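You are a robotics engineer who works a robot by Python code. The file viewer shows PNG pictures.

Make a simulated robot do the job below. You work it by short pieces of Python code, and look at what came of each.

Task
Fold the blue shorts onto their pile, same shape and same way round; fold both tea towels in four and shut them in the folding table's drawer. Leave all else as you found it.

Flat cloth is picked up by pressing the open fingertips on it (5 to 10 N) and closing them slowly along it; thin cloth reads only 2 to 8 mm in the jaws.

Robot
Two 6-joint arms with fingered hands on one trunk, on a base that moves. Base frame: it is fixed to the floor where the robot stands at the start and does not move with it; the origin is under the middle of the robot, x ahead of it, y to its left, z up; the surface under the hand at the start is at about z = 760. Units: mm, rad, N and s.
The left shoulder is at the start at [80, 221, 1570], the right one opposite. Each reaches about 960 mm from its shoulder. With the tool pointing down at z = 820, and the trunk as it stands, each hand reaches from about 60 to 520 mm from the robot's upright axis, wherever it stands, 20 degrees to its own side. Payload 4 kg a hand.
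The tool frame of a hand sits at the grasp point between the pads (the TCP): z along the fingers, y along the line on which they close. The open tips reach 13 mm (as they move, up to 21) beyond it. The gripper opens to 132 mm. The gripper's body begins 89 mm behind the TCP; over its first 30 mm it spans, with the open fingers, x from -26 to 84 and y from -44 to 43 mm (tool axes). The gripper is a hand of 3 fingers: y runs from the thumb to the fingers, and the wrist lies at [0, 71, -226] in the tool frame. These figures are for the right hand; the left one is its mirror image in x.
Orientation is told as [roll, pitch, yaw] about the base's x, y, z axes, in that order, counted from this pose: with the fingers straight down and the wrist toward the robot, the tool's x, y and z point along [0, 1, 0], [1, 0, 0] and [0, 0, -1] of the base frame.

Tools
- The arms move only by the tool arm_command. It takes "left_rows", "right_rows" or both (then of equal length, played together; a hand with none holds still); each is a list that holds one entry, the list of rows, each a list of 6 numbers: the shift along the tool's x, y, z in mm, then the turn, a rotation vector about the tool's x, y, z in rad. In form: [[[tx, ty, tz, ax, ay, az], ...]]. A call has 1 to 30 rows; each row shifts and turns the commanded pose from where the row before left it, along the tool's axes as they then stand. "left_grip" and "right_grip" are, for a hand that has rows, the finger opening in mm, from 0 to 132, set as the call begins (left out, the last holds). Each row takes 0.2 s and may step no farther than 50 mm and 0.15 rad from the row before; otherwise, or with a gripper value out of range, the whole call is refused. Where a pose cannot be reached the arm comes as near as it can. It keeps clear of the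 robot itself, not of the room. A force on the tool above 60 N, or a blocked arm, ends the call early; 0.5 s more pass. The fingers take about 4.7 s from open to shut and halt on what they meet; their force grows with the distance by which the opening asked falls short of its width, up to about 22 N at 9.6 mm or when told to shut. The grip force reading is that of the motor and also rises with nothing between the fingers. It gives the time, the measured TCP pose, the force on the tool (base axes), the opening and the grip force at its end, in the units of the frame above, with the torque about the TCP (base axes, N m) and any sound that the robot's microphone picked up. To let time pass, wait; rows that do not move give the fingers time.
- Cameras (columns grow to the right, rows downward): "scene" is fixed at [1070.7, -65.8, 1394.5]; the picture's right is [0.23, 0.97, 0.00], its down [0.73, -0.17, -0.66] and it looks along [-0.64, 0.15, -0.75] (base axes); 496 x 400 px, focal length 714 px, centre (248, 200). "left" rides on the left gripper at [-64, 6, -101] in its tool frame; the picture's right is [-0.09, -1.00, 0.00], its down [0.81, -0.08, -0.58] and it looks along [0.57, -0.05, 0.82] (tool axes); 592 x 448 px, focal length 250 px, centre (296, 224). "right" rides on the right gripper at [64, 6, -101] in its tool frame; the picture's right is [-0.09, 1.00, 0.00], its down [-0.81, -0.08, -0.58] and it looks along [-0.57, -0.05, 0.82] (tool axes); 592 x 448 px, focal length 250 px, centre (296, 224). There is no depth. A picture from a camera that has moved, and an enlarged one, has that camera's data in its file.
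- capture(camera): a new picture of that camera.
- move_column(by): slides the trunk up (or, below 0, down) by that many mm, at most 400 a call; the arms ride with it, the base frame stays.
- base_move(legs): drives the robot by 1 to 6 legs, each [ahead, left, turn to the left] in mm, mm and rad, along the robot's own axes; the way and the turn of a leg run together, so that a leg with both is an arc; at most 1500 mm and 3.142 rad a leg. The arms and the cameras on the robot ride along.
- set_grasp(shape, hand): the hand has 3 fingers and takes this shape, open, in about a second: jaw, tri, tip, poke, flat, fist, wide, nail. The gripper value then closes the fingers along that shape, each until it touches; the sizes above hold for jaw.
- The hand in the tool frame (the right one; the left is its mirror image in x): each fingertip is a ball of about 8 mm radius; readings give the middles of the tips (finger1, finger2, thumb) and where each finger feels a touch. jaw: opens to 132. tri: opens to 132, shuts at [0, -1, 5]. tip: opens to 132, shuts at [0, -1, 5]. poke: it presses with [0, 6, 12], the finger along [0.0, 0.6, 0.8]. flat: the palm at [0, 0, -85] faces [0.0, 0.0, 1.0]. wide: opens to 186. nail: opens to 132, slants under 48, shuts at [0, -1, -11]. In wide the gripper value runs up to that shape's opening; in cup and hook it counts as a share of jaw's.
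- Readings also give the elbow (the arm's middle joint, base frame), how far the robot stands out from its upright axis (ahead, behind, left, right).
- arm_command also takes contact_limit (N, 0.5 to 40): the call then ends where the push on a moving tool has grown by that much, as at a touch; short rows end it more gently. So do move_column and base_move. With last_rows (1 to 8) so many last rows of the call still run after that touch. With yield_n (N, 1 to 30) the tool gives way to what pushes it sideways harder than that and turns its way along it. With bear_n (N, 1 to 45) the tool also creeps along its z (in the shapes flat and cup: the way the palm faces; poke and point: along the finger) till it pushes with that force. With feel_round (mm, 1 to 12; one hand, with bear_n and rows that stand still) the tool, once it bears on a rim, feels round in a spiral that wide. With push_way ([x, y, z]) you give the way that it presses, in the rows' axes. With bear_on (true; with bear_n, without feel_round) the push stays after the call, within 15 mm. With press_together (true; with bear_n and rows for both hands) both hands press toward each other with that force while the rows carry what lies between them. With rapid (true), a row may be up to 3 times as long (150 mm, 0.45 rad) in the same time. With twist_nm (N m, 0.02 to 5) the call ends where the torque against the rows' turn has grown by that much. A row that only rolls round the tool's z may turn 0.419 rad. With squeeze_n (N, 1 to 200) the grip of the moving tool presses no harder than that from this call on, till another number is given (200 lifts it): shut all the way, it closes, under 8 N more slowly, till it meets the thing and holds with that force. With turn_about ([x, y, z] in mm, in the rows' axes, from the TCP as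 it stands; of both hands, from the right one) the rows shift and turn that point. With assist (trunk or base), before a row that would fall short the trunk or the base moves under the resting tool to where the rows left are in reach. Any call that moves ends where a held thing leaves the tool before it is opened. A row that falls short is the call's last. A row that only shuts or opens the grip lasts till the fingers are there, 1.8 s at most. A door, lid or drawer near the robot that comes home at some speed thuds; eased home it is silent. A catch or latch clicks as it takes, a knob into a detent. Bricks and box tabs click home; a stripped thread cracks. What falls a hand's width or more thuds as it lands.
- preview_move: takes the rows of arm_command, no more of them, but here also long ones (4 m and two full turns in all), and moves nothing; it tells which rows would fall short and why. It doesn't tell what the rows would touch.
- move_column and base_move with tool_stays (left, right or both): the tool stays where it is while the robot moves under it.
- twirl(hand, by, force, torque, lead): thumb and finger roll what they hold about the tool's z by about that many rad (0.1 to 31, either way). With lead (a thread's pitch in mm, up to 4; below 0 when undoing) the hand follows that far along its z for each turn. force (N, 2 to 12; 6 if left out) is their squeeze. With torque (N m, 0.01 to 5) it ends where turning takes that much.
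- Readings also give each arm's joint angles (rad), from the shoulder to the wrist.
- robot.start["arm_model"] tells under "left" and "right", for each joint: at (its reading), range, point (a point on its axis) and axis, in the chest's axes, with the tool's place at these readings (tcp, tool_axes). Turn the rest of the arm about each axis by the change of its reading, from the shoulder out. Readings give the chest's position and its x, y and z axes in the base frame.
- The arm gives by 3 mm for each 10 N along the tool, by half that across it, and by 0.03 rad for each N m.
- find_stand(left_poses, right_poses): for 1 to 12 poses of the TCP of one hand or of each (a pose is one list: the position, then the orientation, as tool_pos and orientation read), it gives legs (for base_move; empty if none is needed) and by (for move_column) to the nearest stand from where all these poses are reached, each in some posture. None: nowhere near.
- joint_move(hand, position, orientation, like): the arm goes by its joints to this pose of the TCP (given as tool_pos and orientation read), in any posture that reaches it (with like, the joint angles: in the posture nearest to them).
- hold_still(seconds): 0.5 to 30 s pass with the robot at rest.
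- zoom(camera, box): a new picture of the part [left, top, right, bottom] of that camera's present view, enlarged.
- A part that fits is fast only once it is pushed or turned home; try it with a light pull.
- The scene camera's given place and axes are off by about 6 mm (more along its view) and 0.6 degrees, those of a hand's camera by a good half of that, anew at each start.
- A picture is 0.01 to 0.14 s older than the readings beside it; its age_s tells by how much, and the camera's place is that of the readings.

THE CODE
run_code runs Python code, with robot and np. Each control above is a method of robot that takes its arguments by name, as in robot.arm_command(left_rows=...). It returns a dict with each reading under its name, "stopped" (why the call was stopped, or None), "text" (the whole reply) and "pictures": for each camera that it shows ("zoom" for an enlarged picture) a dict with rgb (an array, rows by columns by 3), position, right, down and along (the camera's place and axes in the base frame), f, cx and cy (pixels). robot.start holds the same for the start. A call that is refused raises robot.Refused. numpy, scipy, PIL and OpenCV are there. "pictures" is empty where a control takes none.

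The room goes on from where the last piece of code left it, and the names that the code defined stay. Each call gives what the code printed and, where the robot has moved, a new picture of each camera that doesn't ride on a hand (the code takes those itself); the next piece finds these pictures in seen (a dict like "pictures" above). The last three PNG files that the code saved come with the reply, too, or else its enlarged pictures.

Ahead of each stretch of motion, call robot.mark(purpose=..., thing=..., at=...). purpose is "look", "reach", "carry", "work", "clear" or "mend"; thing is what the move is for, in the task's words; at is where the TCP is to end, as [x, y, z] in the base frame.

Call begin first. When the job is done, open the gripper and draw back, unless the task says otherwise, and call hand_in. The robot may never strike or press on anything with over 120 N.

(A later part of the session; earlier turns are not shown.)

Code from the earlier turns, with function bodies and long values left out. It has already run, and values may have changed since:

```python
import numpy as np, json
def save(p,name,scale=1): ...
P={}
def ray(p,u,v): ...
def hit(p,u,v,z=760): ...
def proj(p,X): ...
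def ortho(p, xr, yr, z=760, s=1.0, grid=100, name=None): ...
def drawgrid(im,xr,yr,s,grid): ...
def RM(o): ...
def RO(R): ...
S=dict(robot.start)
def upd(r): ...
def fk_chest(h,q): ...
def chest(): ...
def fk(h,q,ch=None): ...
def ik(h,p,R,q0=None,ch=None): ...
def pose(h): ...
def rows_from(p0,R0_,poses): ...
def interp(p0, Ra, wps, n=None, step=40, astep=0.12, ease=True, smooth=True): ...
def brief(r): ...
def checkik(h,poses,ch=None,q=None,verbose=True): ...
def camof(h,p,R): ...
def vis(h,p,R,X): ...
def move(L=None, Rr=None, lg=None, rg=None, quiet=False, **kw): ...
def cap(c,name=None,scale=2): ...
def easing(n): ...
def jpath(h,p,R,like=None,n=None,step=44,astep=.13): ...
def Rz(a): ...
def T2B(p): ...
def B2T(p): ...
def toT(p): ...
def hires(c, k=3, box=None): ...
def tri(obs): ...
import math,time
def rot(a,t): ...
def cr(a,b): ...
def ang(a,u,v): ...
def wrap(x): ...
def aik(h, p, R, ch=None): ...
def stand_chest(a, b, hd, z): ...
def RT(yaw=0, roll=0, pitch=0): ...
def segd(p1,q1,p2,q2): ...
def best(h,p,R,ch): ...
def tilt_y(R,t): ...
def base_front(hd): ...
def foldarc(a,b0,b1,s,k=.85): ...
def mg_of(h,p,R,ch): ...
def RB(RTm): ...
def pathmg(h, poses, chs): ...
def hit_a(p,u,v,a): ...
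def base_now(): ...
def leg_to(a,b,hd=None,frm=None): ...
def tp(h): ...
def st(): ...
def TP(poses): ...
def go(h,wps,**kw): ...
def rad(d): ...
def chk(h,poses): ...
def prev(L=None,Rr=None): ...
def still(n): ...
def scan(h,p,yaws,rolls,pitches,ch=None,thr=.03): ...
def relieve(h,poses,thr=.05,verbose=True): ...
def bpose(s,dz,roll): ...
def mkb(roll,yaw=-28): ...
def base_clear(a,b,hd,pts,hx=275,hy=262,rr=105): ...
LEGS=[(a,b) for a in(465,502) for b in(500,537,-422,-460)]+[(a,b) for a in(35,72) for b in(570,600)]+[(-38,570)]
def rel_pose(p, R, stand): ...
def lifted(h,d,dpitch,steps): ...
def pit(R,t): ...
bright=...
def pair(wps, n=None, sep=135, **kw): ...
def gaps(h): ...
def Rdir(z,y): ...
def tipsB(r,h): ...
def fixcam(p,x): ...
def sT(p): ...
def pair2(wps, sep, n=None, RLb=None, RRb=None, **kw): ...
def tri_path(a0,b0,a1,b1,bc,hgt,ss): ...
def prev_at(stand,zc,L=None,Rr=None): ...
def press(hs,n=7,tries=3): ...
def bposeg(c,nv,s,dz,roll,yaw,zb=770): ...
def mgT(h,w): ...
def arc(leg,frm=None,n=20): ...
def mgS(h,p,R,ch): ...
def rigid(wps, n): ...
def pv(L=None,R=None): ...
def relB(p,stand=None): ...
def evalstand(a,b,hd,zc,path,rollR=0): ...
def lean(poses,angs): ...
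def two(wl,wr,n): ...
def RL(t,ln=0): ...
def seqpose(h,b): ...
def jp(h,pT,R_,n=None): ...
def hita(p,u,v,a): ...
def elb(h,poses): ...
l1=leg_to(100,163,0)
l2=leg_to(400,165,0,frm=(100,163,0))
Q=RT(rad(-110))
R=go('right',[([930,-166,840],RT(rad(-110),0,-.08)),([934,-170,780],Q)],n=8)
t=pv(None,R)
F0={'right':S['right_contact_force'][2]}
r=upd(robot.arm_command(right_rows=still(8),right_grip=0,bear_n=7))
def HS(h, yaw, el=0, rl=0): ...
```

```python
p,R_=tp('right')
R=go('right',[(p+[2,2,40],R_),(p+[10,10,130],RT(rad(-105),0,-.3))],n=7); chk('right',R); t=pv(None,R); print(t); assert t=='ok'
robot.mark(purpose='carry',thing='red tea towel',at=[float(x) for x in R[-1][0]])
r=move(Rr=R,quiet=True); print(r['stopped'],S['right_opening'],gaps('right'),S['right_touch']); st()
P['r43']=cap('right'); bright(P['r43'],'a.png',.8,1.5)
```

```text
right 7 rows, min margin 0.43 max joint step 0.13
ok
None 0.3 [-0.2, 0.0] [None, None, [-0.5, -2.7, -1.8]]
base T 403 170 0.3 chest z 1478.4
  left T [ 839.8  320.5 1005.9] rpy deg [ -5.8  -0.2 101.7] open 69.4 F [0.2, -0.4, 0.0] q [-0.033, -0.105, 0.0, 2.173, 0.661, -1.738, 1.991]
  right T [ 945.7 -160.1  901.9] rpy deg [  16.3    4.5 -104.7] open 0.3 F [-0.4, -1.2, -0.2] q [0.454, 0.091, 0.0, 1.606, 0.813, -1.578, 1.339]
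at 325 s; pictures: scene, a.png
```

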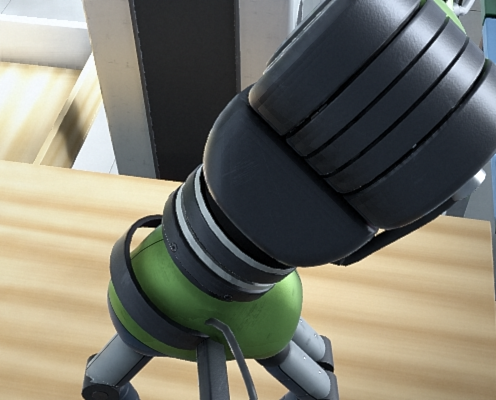

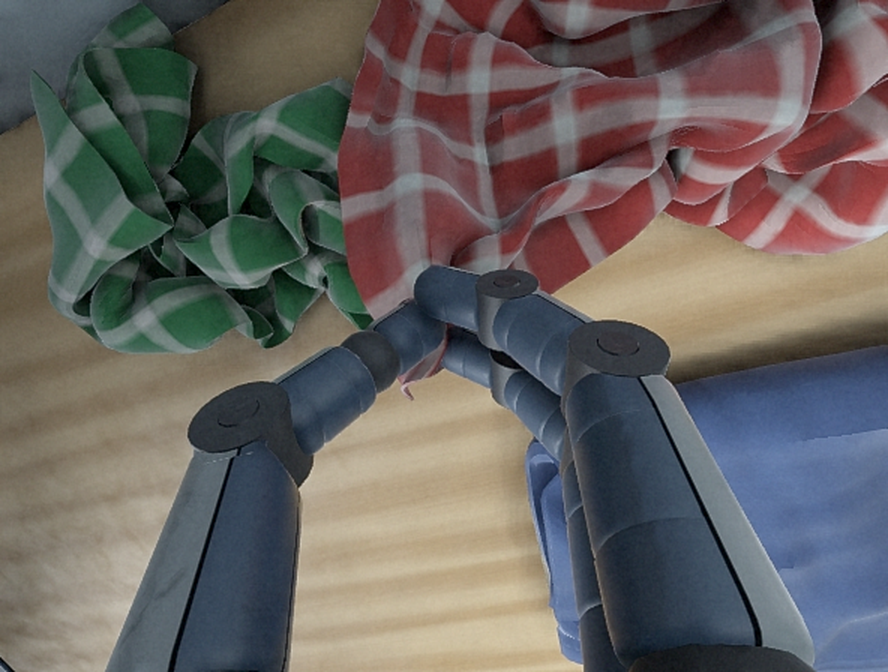

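```python
robot.mark(purpose='carry',thing='red tea towel',at=[float(x) for x in T2B([963,110,1500])])
r=upd(robot.move_column(by=106)); print(r['stopped']); st()
R=go('right',[([975,-150,1200],HS('right',rad(-5),rad(-45))),([990,-110,1420],HS('right',rad(15),rad(-18))),([985,-10,1495],HS('right',rad(30),rad(-10))),([960,100,1500],HS('right',rad(42),rad(-10)))],n=26)
L=go('left',[([790,370,1080],HS('left',rad(-58),rad(5)))],n=26)
chk('right',R); chk('left',L); print(pv(L,R)); print(elb('right',R[::3]))
```

```text
None
base T 403 170 0.3 chest z 1584.0
  left T [ 839.4  320.6 1110.8] rpy deg [ -5.8  -0.2 101.7] open 69.4 F [0.0, -0.4, -0.1] q [-0.033, -0.106, 0.0, 2.173, 0.661, -1.737, 1.99]
  right T [ 945.5 -160.2 1006.2] rpy deg [  16.3    4.5 -104.7] open 0.3 F [-0.8, -0.1, 0.0] q [0.454, 0.089, 0.0, 1.602, 0.813, -1.576, 1.337]
right 26 rows, min margin 0.27 max joint step 0.08
left 26 rows, min margin -0.36 max joint step 0.11
left hand would fall short: row 18, 19, 20, 21, 22, 23, 24, 25 (row 18: joint 5 at its end (1 is at the shoulder); short by 4.0 mm and 0.07 rad; the l
[(np.int64(144), np.int64(-249)), (np.int64(131), np.int64(-243)), (np.int64(126), np.int64(-241)), (np.int64(140), np.int64(-250)), (np.int64(169), np.int64(-270)), (np.int64(196), np.int64(-287)), (np.int64(229), np.int64(-294)), (np.int64(246), np.int64(-276)), (np.int64(252), np.int64(-250))]
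at 327 s; pictures: scene
```

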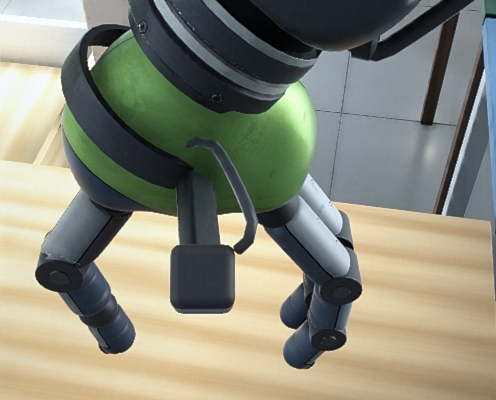

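```python
a0,b0,h0=base_now()
for rel in[(540,-30,1090),(540,60,1090),(540,150,1090),(620,60,1090),(450,60,1090),(540,60,980)]:
    pos=np.array(rel)+[a0,b0,0]
    print(rel)
    for e in(-30,0,20):
        print('  el',e,[(y,mgT('left',(pos,HS('left',rad(y),rad(e))))) for y in(20,0,-20,-40,-60,-80)])
```

```text
(540, -30, 1090)
  el -30 [(20, 0.4), (0, 0.74), (-20, 0.75), (-40, 0.68), (-60, 0.29), (-80, -0.02)]
  el 0 [(20, 0.32), (0, -0.13), (-20, 0.97), (-40, 0.76), (-60, 0.32), (-80, -0.0)]
  el 20 [(20, 0.29), (0, -0.15), (-20, 0.54), (-40, 0.58), (-60, 0.19), (-80, -9.0)]
(540, 60, 1090)
  el -30 [(20, 0.69), (0, 0.64), (-20, 0.69), (-40, 0.45), (-60, 0.09), (-80, -0.18)]
  el 0 [(20, 0.54), (0, 0.64), (-20, 0.92), (-40, 0.5), (-60, 0.11), (-80, -0.16)]
  el 20 [(20, 0.05), (0, 0.21), (-20, 0.75), (-40, 0.36), (-60, 0.01), (-80, -9.0)]
(540, 150, 1090)
  el -30 [(20, 0.61), (0, 0.61), (-20, 0.64), (-40, 0.23), (-60, -0.09), (-80, -0.32)]
  el 0 [(20, -0.23), (0, 0.82), (-20, 0.7), (-40, 0.26), (-60, -0.08), (-80, -0.27)]
  el 20 [(20, -0.2), (0, 0.55), (-20, 0.54), (-40, 0.15), (-60, -9.0), (-80, -9.0)]
(620, 60, 1090)
  el -30 [(20, 0.87), (0, 0.83), (-20, 0.88), (-40, 0.47), (-60, 0.14), (-80, -0.08)]
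  el 0 [(20, 0.35), (0, 0.79), (-20, 1.0), (-40, 0.52), (-60, 0.15), (-80, -9.0)]
  el 20 [(20, -0.13), (0, 0.29), (-20, 0.75), (-40, 0.34), (-60, -9.0), (-80, -9.0)]
(450, 60, 1090)
  el -30 [(20, 0.34), (0, 0.49), (-20, 0.51), (-40, 0.45), (-60, 0.06), (-80, -0.23)]
  el 0 [(20, 0.35), (0, 0.1), (-20, 0.7), (-40, 0.47), (-60, 0.07), (-80, -0.23)]
  el 20 [(20, 0.33), (0, -0.02), (-20, 0.72), (-40, 0.35), (-60, -0.01), (-80, -0.28)]
(540, 60, 980)
  el -30 [(20, 0.31), (0, 0.94), (-20, 0.99), (-40, 0.58), (-60, 0.24), (-80, 0.05)]
  el 0 [(20, 0.23), (0, 0.24), (-20, 0.87), (-40, 0.49), (-60, -9.0), (-80, -9.0)]
  el 20 [(20, -9.0), (0, -9.0), (-20, -9.0), (-40, -9.0), (-60, -9.0), (-80, -9.0)]
at 327 s; pictures: none, as the robot has not moved
```

```python
L=go('left',[([800,270,1110],HS('left',rad(-28),rad(12)))],n=26)
chk('left',L); t=pv(L,R); print(t); assert t=='ok'
r=move(L=L,Rr=R,lg=60,quiet=True); print(r['stopped']); st()
P['l44']=cap('left'); bright(P['l44'],'a.png',.9,1.5)
```

```text
left 26 rows, min margin 0.28 max joint step 0.13
ok
None
base T 403 170 0.3 chest z 1584.0
  left T [ 800.   270.1 1110.9] rpy deg [-102.1   -0.    62.1] open 59.8 F [3.7, -1.2, 3.6] q [0.262, -0.483, 0.0, 1.646, 1.761, -1.538, -0.559]
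  right T [ 957.4  102.2 1501.1] rpy deg [ 80.   -0.3 -47.8] open 0.0 F [-2.6, -1.3, -1.3] q [0.15, 0.377, 0.0, 2.316, 1.525, -1.702, 1.227]
at 333 s; pictures: scene, a.png
```

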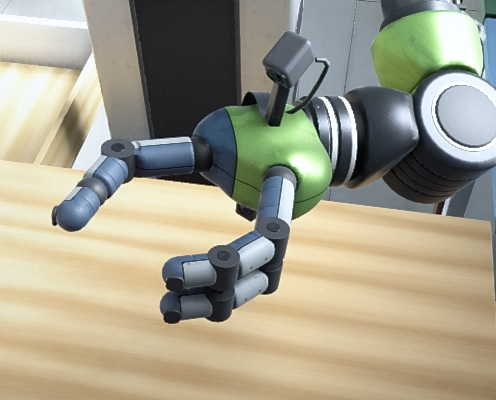

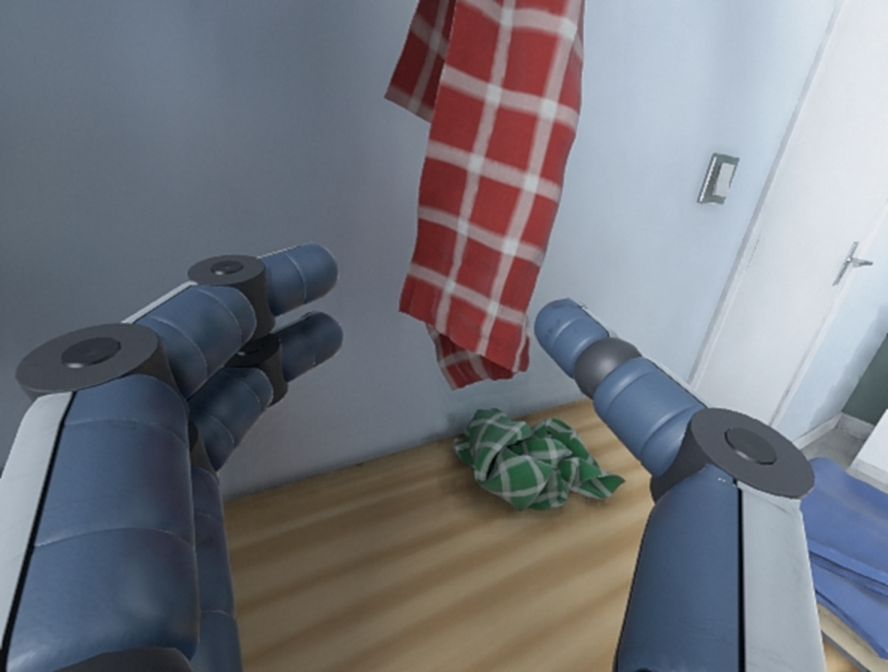

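```python
lg=leg_to(110,235,0); print(lg,min(base_clear(a,b,h,LEGS) for a,b,h in arc(lg)))
robot.mark(purpose='carry',thing='red tea towel',at=[float(x) for x in T2B([664,167,1500])])
r=upd(robot.base_move(legs=[lg])); print(r['stopped']); st()
import time; time.sleep(1.5)
P['l45']=cap('left'); P['s45']=cap('scene'); bright(P['l45'],'a.png',.9,2); bright(P['s45'],'b.png',.9,2)
```

```text
[-292.7080056207703, 65.89202585349402, -0.005879020478639141] 40.502236754706075
None
base T 105 235 0.1 chest z 1584.1
  left T [ 499.2  332.1 1111.6] rpy deg [-1.021e+02 -1.000e-01  6.190e+01] open 59.8 F [3.9, -1.8, 3.1] q [0.264, -0.485, 0.0, 1.648, 1.761, -1.538, -0.557]
  right T [ 655.6  163.4 1501.8] rpy deg [ 80.   -0.3 -48. ] open 0.0 F [-2.2, -1.0, -0.9] q [0.152, 0.377, 0.0, 2.316, 1.527, -1.702, 1.227]
at 337 s; pictures: scene, a.png, b.png
```

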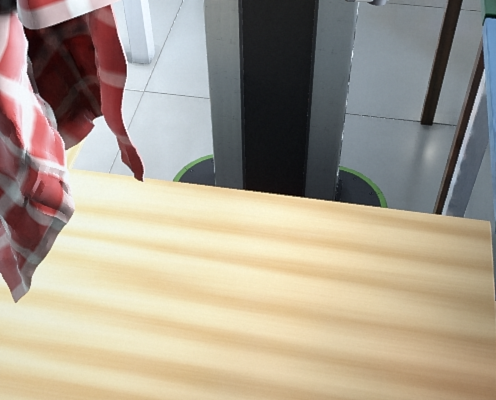

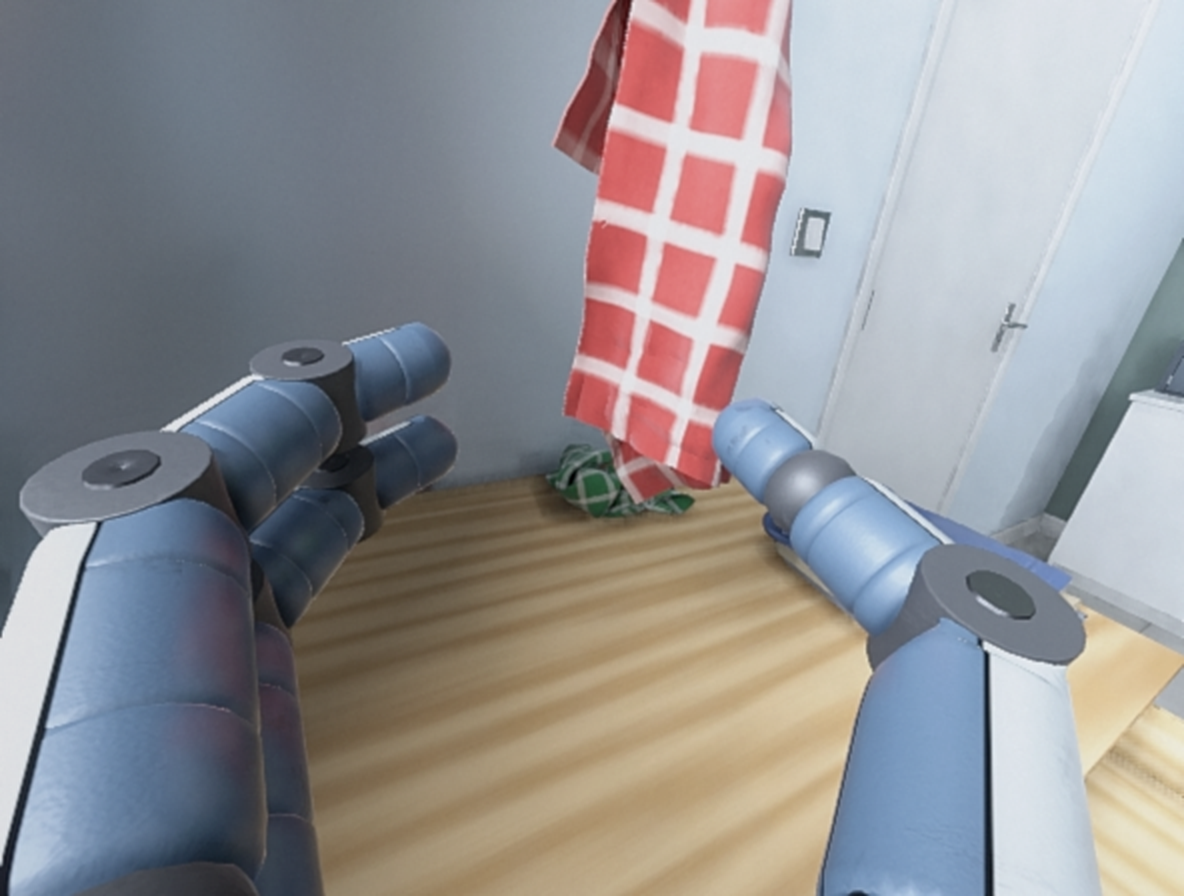

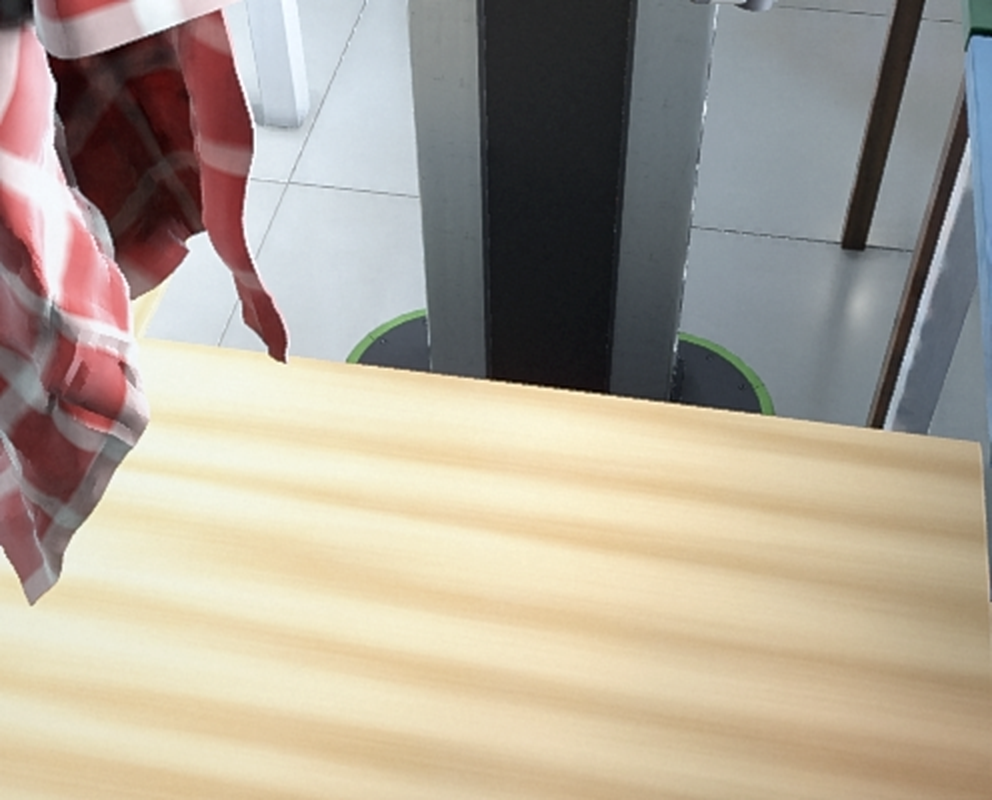

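```python
pl=toT(P['l45']); ps=sT(P['s45'])
print('D',tri([(pl,565/2,413/2),(ps,287/2,362/2)]))
print('C',tri([(pl,637/2,503/2),(ps,32/2,604/2)]))
def rayplane(p,u,v,q,uv1,uv2):
    n=np.cross(ray(q,*uv1),ray(q,*uv2)); d=ray(p,u,v); o=np.array(p['position']); return o+d*((np.array(q['position'])-o)@n)/(d@n)
for uv in[(555,147),(597,173)]:
    X=rayplane(pl,uv[0]/2,uv[1]/2,ps,(100/2,50/2),(245/2,0)); print('B',X.round(),proj(ps,X)[0]*2)
z1=robot.zoom(camera='left',box=[250,0,410,120])['pictures']['zoom']; bright(z1,'a.png',.9,1.6)
z2=robot.zoom(camera='scene',box=[0,0,200,160])['pictures']['zoom']; bright(z2,'b.png',.9,1.6)
P['r45']=cap('right'); bright(P['r45'],'c.png',.9,1.5)
```

```text
D (array([ 689.65603285,  238.36835065, 1041.84240083]), [0.1, 0.1])
C (array([732.28244546, 132.69677499, 928.05476009]), [0.3, 0.3])
B [ 742.  232. 1205.] [117.25080717  44.07779966]
B [ 778.  179. 1198.] [-152.26268307  136.99786106]
at 341 s; pictures: a.png, b.png, c.png
```

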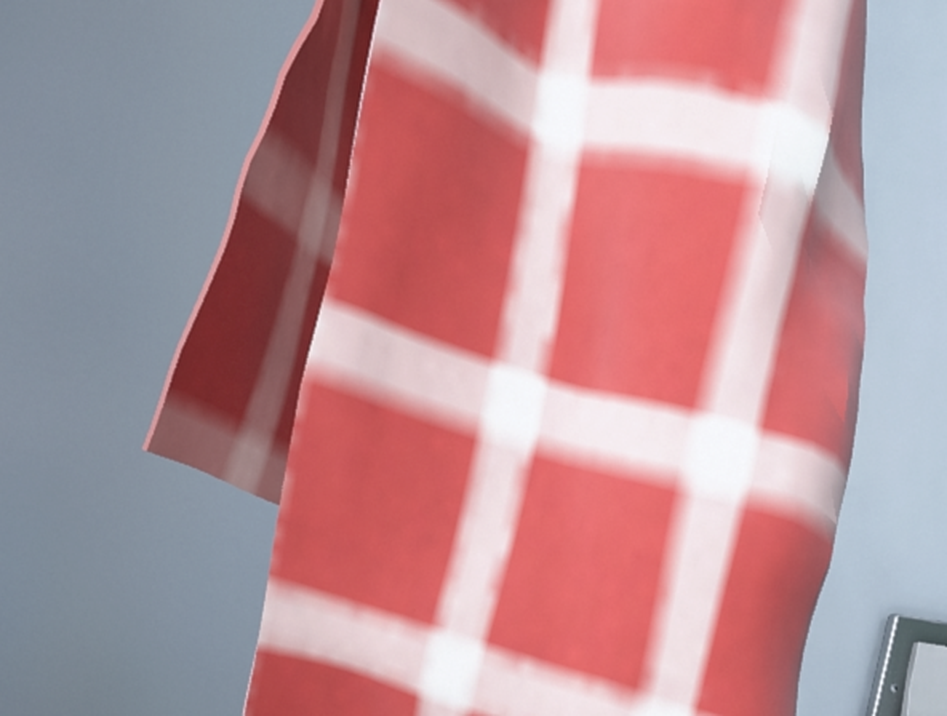

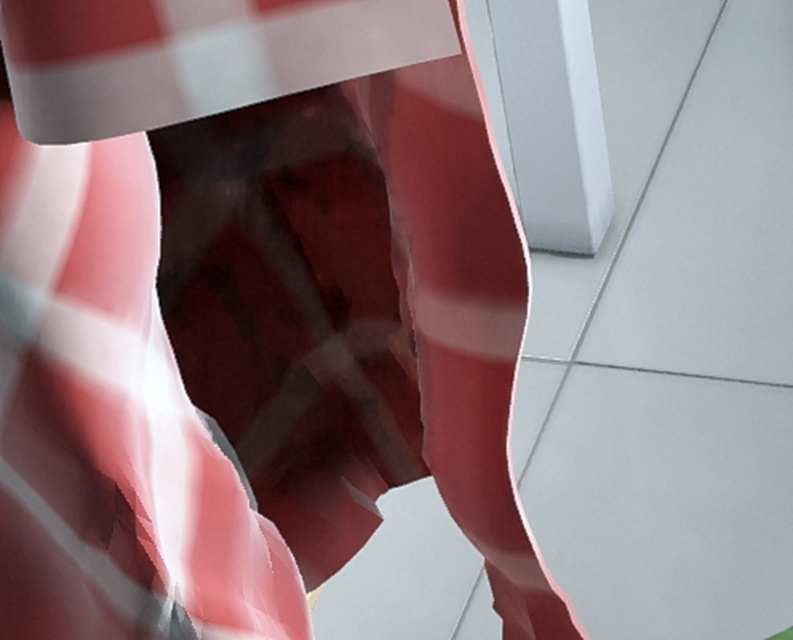

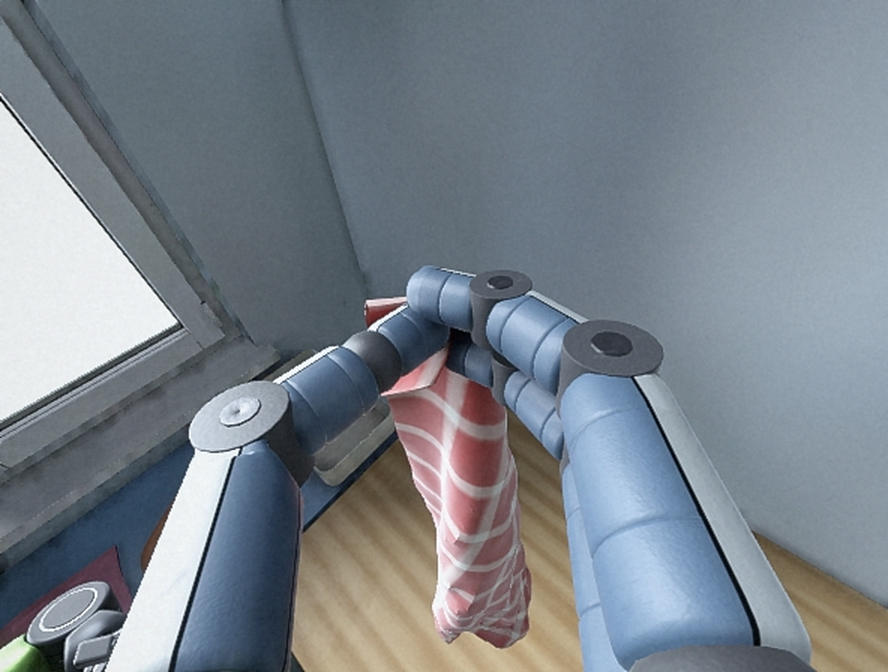

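```python
st()
zl=toT(robot.zoom(camera='left',box=[250,0,410,120])['pictures']['zoom']); bright(zl,'a.png',.9,1.6)
zs=sT(robot.zoom(camera='scene',box=[0,0,200,160])['pictures']['zoom']); bright(zs,'b.png',.9,1.6)
B,e=tri([(zl,145/1.6,449/1.6),(zs,460/1.6,55/1.6)]); print('B',B,e)
B2,e=tri([(zl,243/1.6,487/1.6),(zs,222/1.6,113/1.6)]); print('first stripe',B2,e)
print(rayplane(zl,280/1.6,503/1.6,zs,(460/1.6,55/1.6),(100/1.6,142/1.6)))
```

```text
base T 105 235 0.1 chest z 1584.1
  left T [ 499.2  332.1 1111.6] rpy deg [-1.021e+02 -1.000e-01  6.190e+01] open 59.8 F [3.9, -1.8, 3.1] q [0.264, -0.485, 0.0, 1.648, 1.761, -1.538, -0.557]
  right T [ 655.6  163.4 1501.8] rpy deg [ 80.   -0.3 -48. ] open 0.0 F [-2.2, -1.0, -0.9] q [0.152, 0.377, 0.0, 2.316, 1.527, -1.702, 1.227]
B [ 715.21415408  249.29216117 1196.06564407] [2.1, 2.1]
first stripe [ 727.00237489  220.96105538 1193.17658996] [3.0, 3.0]
[ 763.05021058  189.60311428 1198.26422227]
at 343 s; pictures: a.png, b.png
```

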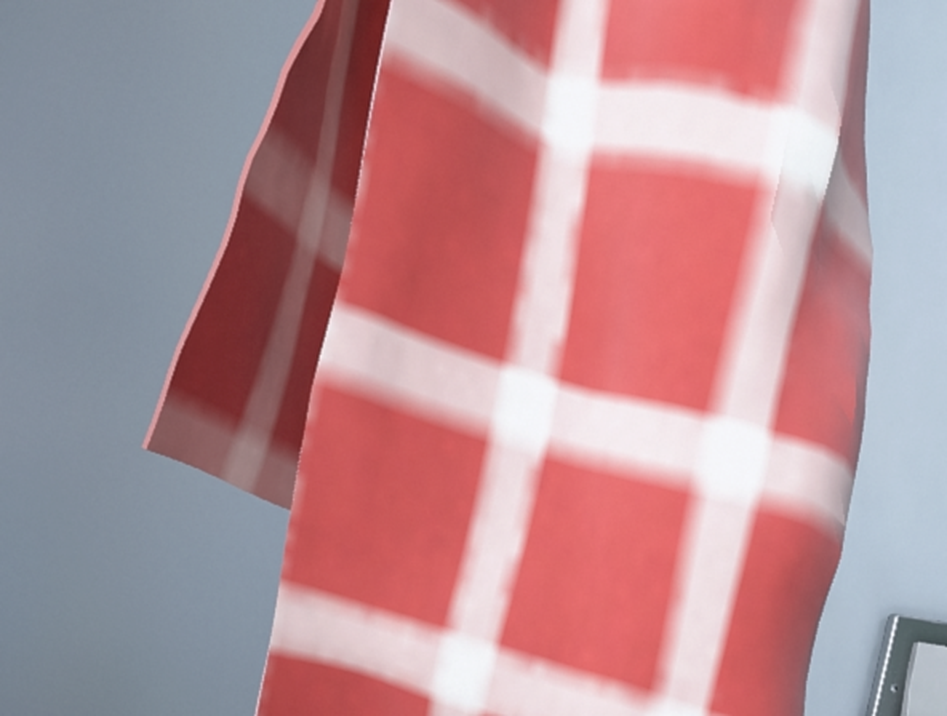

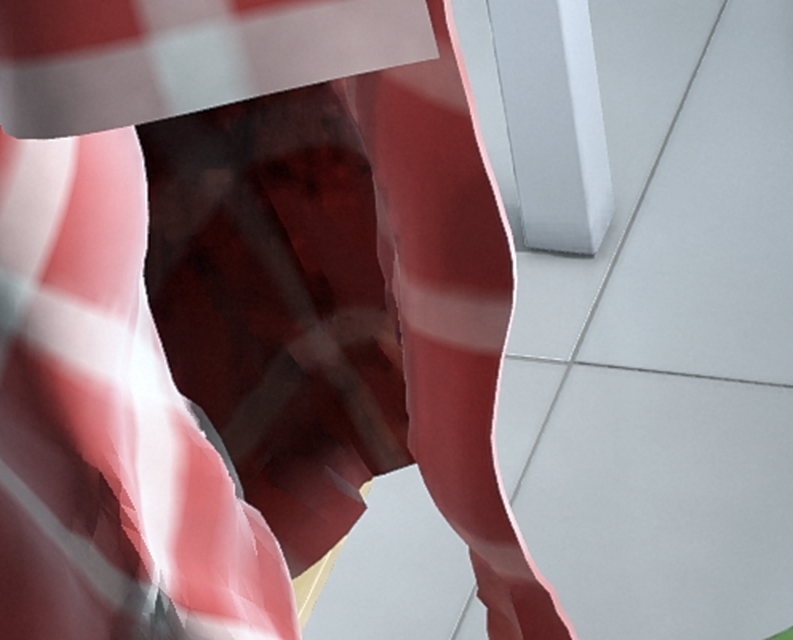

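```python
for a_,b_ in [((278,620),(462,92)),]: print('AD edge',tri([(zl,a_[0]/1.6,a_[1]/1.6),(zs,b_[0]/1.6,b_[1]/1.6)]))
hdg=rad(-55); Q=HS('left',hdg,0); d=Q[:,2]
Pg=np.array([714,247,1196.])+22*np.array([math.cos(rad(-63)),math.sin(rad(-63)),0])+[0,0,22]
Ps=Pg-75*d
print(Pg,Ps,mgT('left',(Pg,Q)),mgT('left',(Ps,Q)),mgT('left',(Ps,HS('left',rad(-50),0))))
```

```text
AD edge (array([ 682.04079442,  234.58947277, 1166.61214869]), [2.3, 2.3])
[ 723.98779099  227.39785647 1218.        ] [ 680.96955827  288.83425979 1218.        ] 0.36 0.22 0.32
at 343 s; pictures: none, as the robot has not moved
```

```python
Ps=Pg-70*d
L=go('left',[([610,325,1185],HS('left',rad(-42),rad(6))),(Ps,Q)],n=9); chk('left',L); t=pv(L,None); print(t); assert t=='ok'
robot.mark(purpose='reach',thing='red tea towel',at=[float(x) for x in T2B(Pg)])
r=move(L=L,lg=26,quiet=True); print(r['stopped']); st()
P['l46']=cap('left'); zs=sT(robot.zoom(camera='scene',box=[0,0,250,200])['pictures']['zoom']); bright(P['l46'],'a.png',.9,2); bright(zs,'b.png',.9,1.6)
```

```text
left 9 rows, min margin 0.23 max joint step 0.11
ok
None
base T 106 235 0.1 chest z 1584.0
  left T [ 685.7  284.6 1217.2] rpy deg [-90.    0.1  34.8] open 25.3 F [3.6, -2.6, 3.3] q [0.124, 0.127, 0.0, 1.557, 1.597, -1.784, 0.117]
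  right T [ 658.1  163.1 1501. ] rpy deg [ 80.   -0.2 -48. ] open 0.0 F [-2.1, -1.3, -0.8] q [0.152, 0.377, 0.0, 2.321, 1.527, -1.702, 1.23]
at 346 s; pictures: scene, a.png, b.png
```

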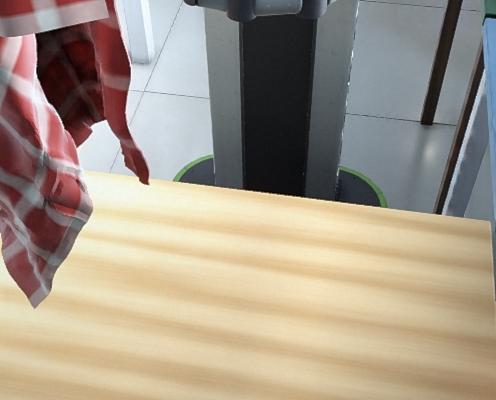

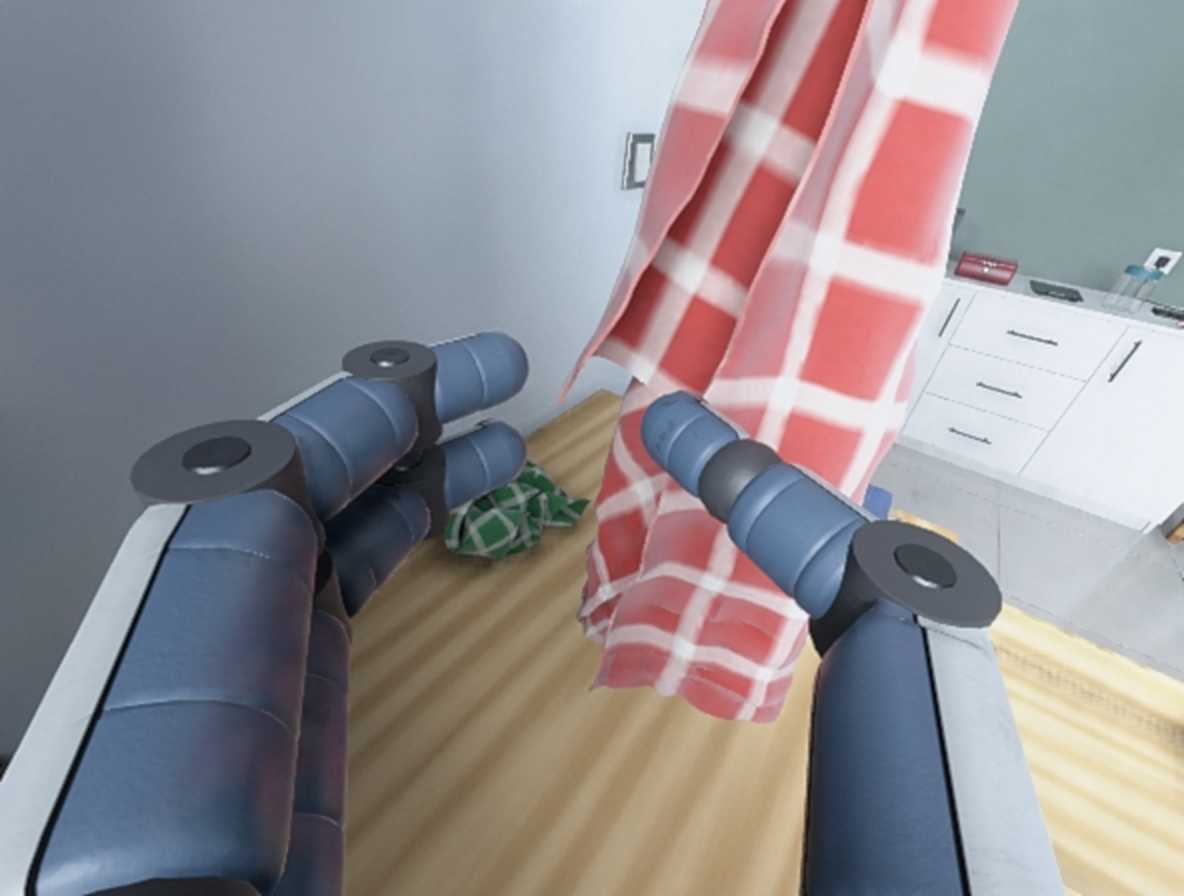

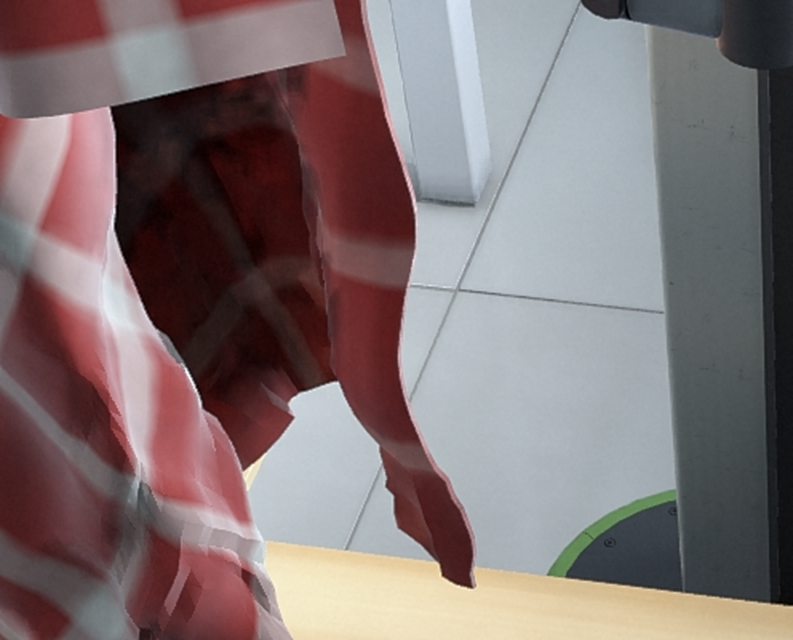

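```python
pl=toT(P['l46']); p,R_=tp('left')
B,e=tri([(pl,559/2,403/2),(zs,345/1.6,54/1.6)]); print('B',B,e,R_.T@(B-p))
def intool(pic,u,v,z):
    o=R_.T@(np.array(pic['position'])-p); d=R_.T@ray(pic,u,v); return (o+d*(z-o[2])/d[2]).round(1)
zB=(R_.T@(B-p))[2]
for uv in[(559,403),(585,355),(612,325),(650,262),(690,195)]: print('BA',intool(pl,uv[0]/2,uv[1]/2,zB))
for uv in[(705,395),(735,335),(775,225)]: print('AD',intool(pl,uv[0]/2,uv[1]/2,zB),intool(pl,uv[0]/2,uv[1]/2,zB-10))
X=rayplane(pl,590/2,355/2,zs,(345/1.6,54/1.6),(100/1.6,110/1.6)); print('bottom edge',R_.T@(X-p))
```

```text
B [ 720.24193124  248.11656129 1195.07749534] [0.1, 0.1] [22.11759263  7.53666219 49.67076545]
BA [22.2  7.6 49.7]
BA [ 3.3  0.1 49.7]
BA [-7.6 -7.6 49.7]
BA [-27.8 -16.5  49.7]
BA [-46.3 -24.6  49.7]
AD [ 14.5 -42.4  49.7] [  9.1 -39.3  39.7]
AD [ -7.9 -47.1  49.7] [-11.7 -43.7  39.7]
AD [-41.  -50.   49.7] [-42.6 -46.4  39.7]
bottom edge [ 27.79969854  -3.6410193  103.42308901]
at 346 s; pictures: none, as the robot has not moved
```

```python
Pg=p+R_@np.array([1,-4,68])
L=go('left',[(Pg,R_)],n=6)
robot.mark(purpose='reach',thing='red tea towel',at=[float(x) for x in T2B(Pg)])
r=move(L=L,quiet=True); print(r['stopped'])
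a=cap('left'); bright(a,'a.png',.9,1.6)
r=upd(robot.arm_command(left_rows=still(1),left_grip=0)); st(); print(gaps('left'),S['left_touch'])
P['l47']=cap('left'); bright(P['l47'],'b.png',.9,1.6)
```

```text
None
base T 106 235 0.1 chest z 1584.0
  left T [ 721.   226.4 1216.3] rpy deg [-90.    0.1  34.9] open 0.0 F [3.3, -2.1, 3.2] q [-0.012, 0.215, 0.0, 1.442, 1.578, -1.649, 0.087]
  right T [ 658.2  162.9 1500.9] rpy deg [ 80.   -0.2 -48. ] open 0.0 F [-1.8, -0.7, -0.8] q [0.152, 0.377, 0.0, 2.321, 1.527, -1.702, 1.229]
Traceback (most recent call last):
  File "code147", line 6, in <module>
    r=upd(robot.arm_command(left_rows=still(1),left_grip=0)); st(); print(gaps('left'),S['left_touch'])
                                                                                       ~^^^^^^^^^^^^^^
KeyError: 'left_touch'
at 349 s; pictures: scene, a.png
```

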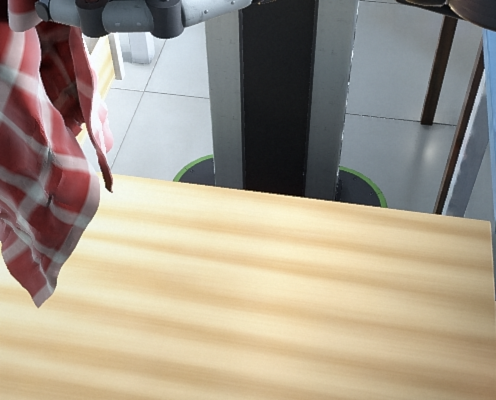

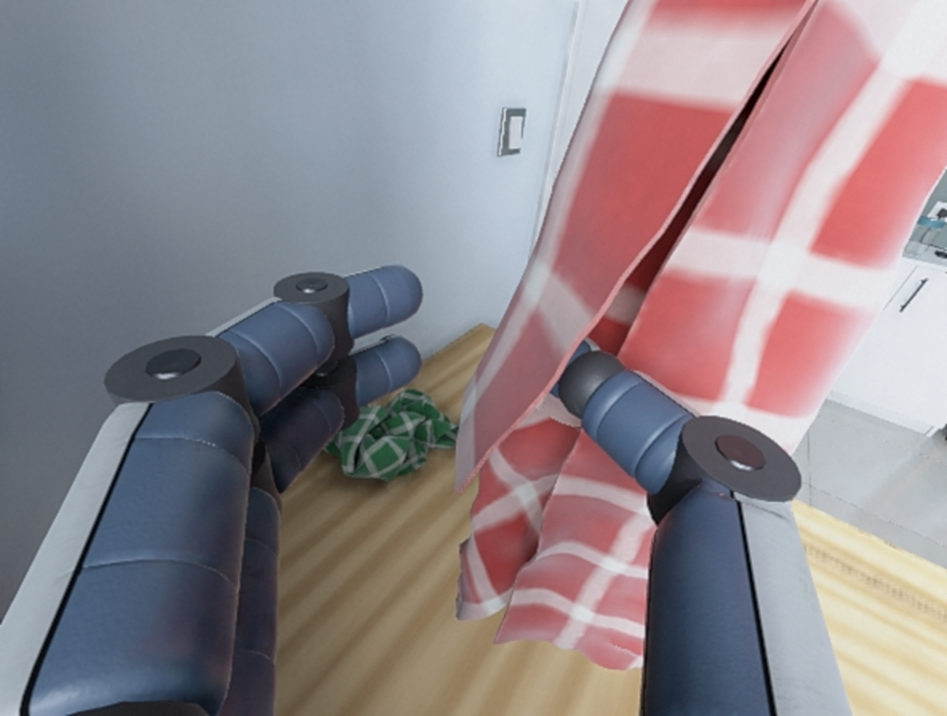

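```python
print(gaps('left'),S['left_fingertips'],S.get('left_touch'),S['left_gripper_force'])
P['l47']=cap('left'); bright(P['l47'],'b.png',.9,1.6)
```

```text
[3.6, 4.1] [[-12.1, 5.2, 5.9], [12.1, 6.0, 6.9], [0.2, -10.1, 5.6]] None 21.7
at 349 s; pictures: b.png
```

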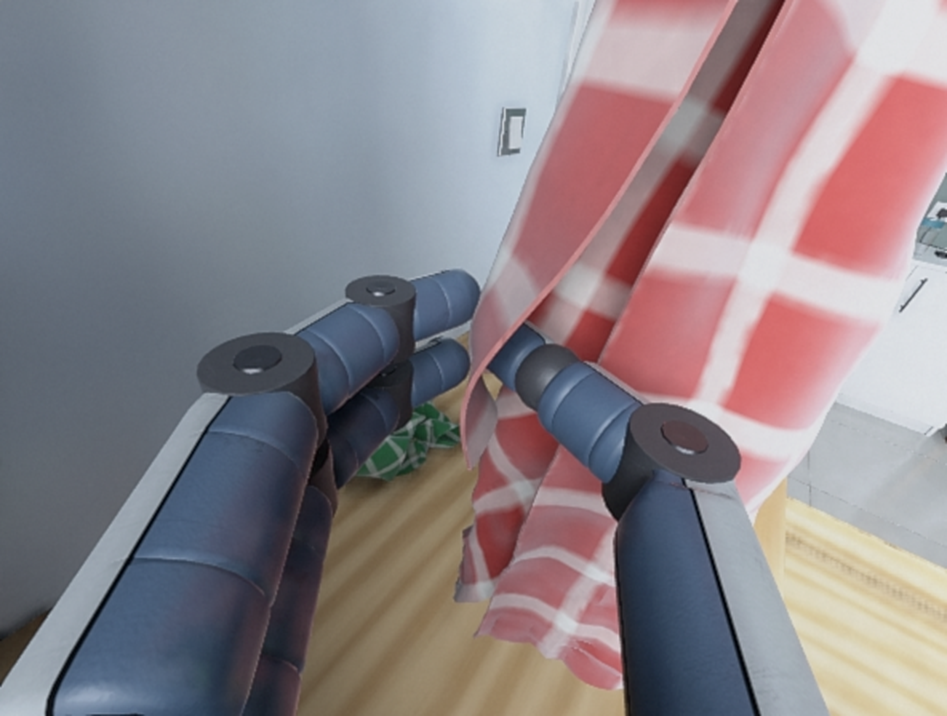

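```python
r=robot.zoom(camera='left',box=[230,140,390,310]); bright(r['pictures']['zoom'],'a.png',.9,1.6); print(r['text'][:1500])
```

```text
2.64 times; it has an f, cx and cy of its own
at 349 s; pictures: a.png
```

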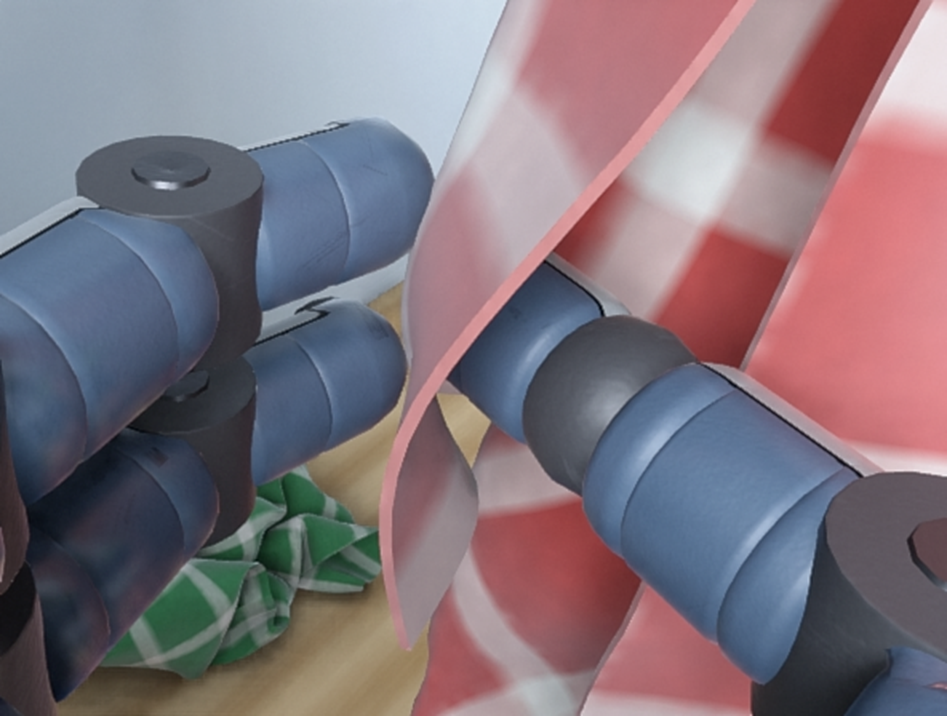

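```python
r=upd(robot.hold_still(seconds=0.5)); print(gaps('left'),S['left_fingertips'],r.get('left_touch'),S['left_gripper_force'],S['left_opening'],S['left_contact_force'])
r=robot.zoom(camera='left',box=[230,140,390,310]); bright(r['pictures']['zoom'],'a.png',.9,1.2)
```

```text
[3.6, 4.1] [[-12.1, 5.2, 5.9], [12.1, 6.0, 6.9], [0.2, -10.1, 5.6]] None 21.7 0.0 [3.3, -2.1, 3.1]
at 350 s; pictures: scene, a.png
```

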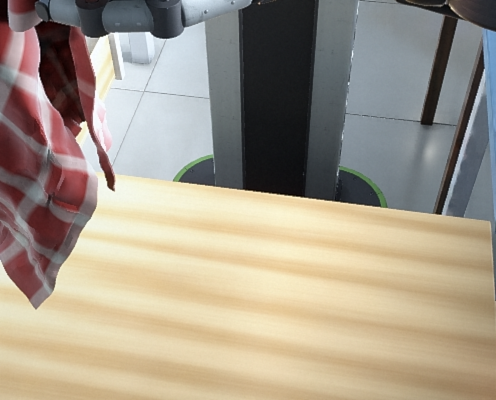

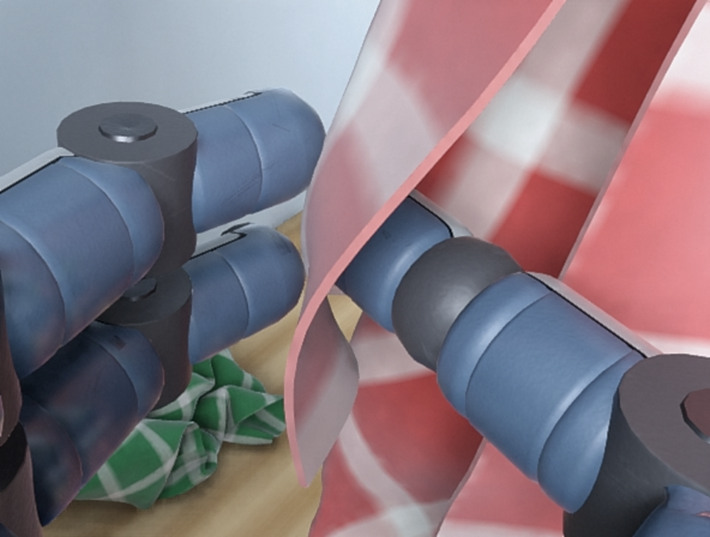

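```python
p,R_=tp('left')
L=go('left',[(p-85*R_[:,2]+[0,0,5],R_)],n=6); chk('left',L)
robot.mark(purpose='carry',thing='red tea towel',at=[float(x) for x in L[-1][0]])
r=move(L=L,quiet=True); print(r['stopped'],gaps('left'),S['left_fingertips'],r.get('left_touch'),S['left_contact_force'])
P['l48']=cap('left'); bright(P['l48'],'b.png',.9,1.6)
```

```text
left 6 rows, min margin 0.2 max joint step 0.04
None [3.6, 4.1] [[-12.1, 5.2, 5.9], [12.1, 6.0, 6.9], [0.2, -10.1, 5.6]] None [3.3, -3.6, 4.1]
at 352 s; pictures: scene, b.png
```

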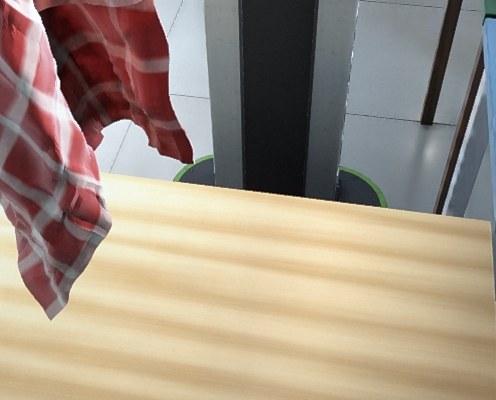

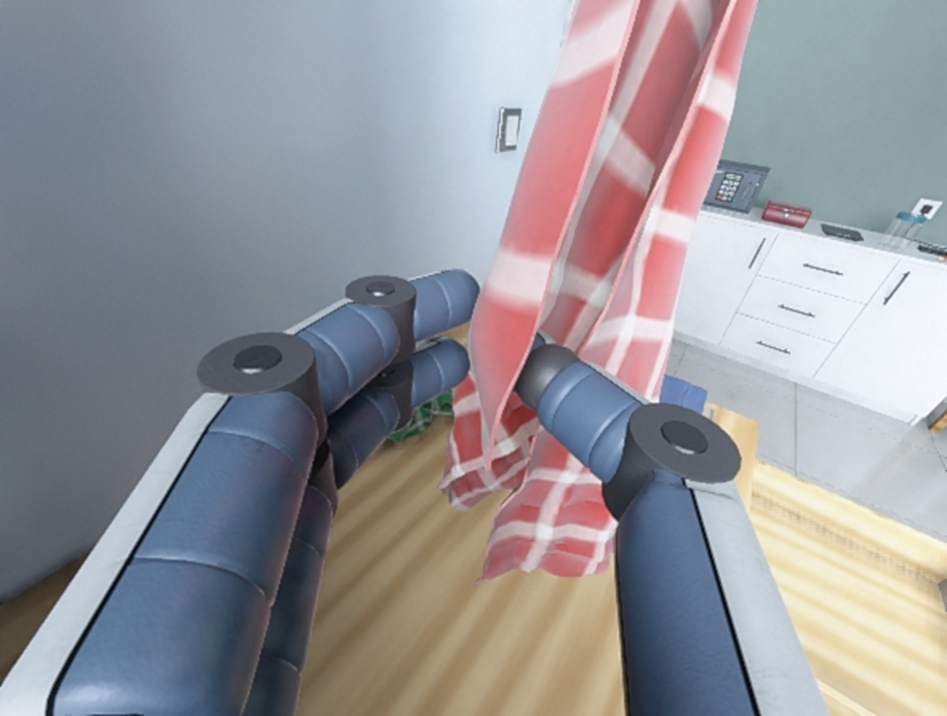

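```python
def PF(yaw,pitch): return Rz(yaw)@pit(RT(0),pitch)
st()
pl_,Rl=tp('left'); pr_,Rr_=tp('right')
def arcpair(m,th,rr): 
    e=np.array([0,math.cos(th),math.sin(th)])*rr/2; return np.array(m)+e,np.array(m)-e
k1=arcpair([675,232,1345],rad(-32),292); k2=arcpair([690,238,1320],rad(5),285); k3=arcpair([700,248,1295],rad(42),285); k4=arcpair([705,262,1280],rad(76),285)
L=go('left',[(k1[0],HS('left',rad(-42),rad(-8),rad(35))),(k2[0],PF(rad(-25),-1.3)),(k3[0],PF(rad(-28),-1.3)),(k4[0],PF(rad(-35),-1.3))],n=20)
R=go('right',[(k1[1],HS('right',rad(35),rad(-10))),(k2[1],HS('right',rad(32),rad(-10))),(k3[1],HS('right',rad(40),rad(-6))),(k4[1],HS('right',rad(50),0))],n=20)
print([np.round(x[:,0],2) for x in(HS('left',rad(-42),rad(-8),rad(35)),PF(rad(-25),-1.3),Rl)])
chk('left',L);chk('right',R);print(pv(L,R)); print([round(float(np.linalg.norm(a[0]-b[0]))) for a,b in zip(L,R)])
```

```text
base T 106 235 0.1 chest z 1584.0
  left T [ 672.8  296.1 1221.1] rpy deg [-89.9   0.1  34.9] open 0.0 F [3.3, -3.6, 4.1] q [0.155, 0.098, 0.0, 1.607, 1.604, -1.813, 0.138]
  right T [ 658.1  163.  1500.7] rpy deg [ 79.9  -0.2 -48. ] open 0.0 F [-1.8, -0.5, -2.0] q [0.152, 0.375, 0.0, 2.321, 1.527, -1.702, 1.23]
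[array([ 0.3 ,  0.5 , -0.81]), array([0.42, 0.91, 0.  ]), array([-0.,  0., -1.])]
left 20 rows, min margin -0.12 max joint step 0.11
right 20 rows, min margin 0.27 max joint step 0.09
left hand would fall short: row 17, 18, 19 (row 17: joint 5 at its end (1 is at the shoulder); short by 6.0 mm and 0.0 rad; no clear posture reaches t
[306, 301, 297, 293, 289, 283, 277, 274, 273, 273, 273, 271, 268, 267, 268, 271, 279, 284, 285, 285]
at 354 s; pictures: scene
```

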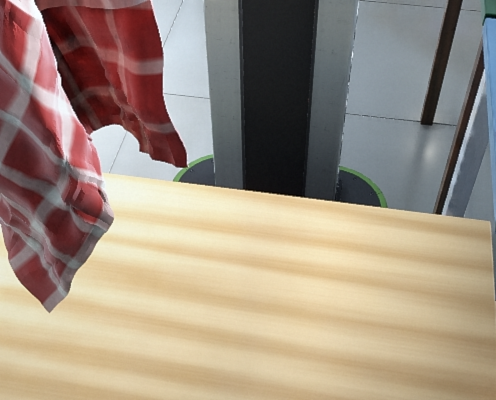

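```python
print([(y,t,mgT('left',(k4[0],PF(rad(y),t)))) for y in(-35,-25,-15) for t in(-1.45,-1.6)])
L=go('left',[(k1[0],HS('left',rad(-42),rad(-5),rad(35))),(k2[0],PF(rad(-25),-1.45)),(k3[0],PF(rad(-22),-1.52)),(k4[0],PF(rad(-25),-1.55))],n=20)
chk('left',L); t=pv(L,R); print(t); assert t=='ok'
robot.mark(purpose='carry',thing='red tea towel',at=[float(x) for x in L[-1][0]])
r=move(L=L,Rr=R,quiet=True); print(r['stopped'],gaps('left'),gaps('right')); st()
time.sleep(1)
P['l49']=cap('left'); P['r49']=cap('right'); bright(P['l49'],'a.png',.9,1.5); bright(P['r49'],'b.png',.9,1.5)
```

```text
[(-35, -1.45, 0.09), (-35, -1.6, 0.22), (-25, -1.45, 0.1), (-25, -1.6, 0.18), (-15, -1.45, 0.11), (-15, -1.6, 0.17)]
left 20 rows, min margin 0.16 max joint step 0.1
ok
None [-1.8, -1.7] [-3.1, 0.0]
base T 106 235 0.1 chest z 1584.0
  left T [ 705.2  296.5 1418.2] rpy deg [  6.9 -88.9 -31.6] open 0.0 F [3.5, -1.2, 2.3] q [-0.209, 0.188, 0.0, 2.4, 0.169, -1.742, -0.12]
  right T [ 705.2  227.7 1142.2] rpy deg [ 90.2  -0.  -40. ] open 0.0 F [-2.5, -0.4, -1.1] q [0.014, 0.141, 0.0, 1.319, 1.571, -1.585, -0.115]
at 359 s; pictures: scene, a.png, b.png
```

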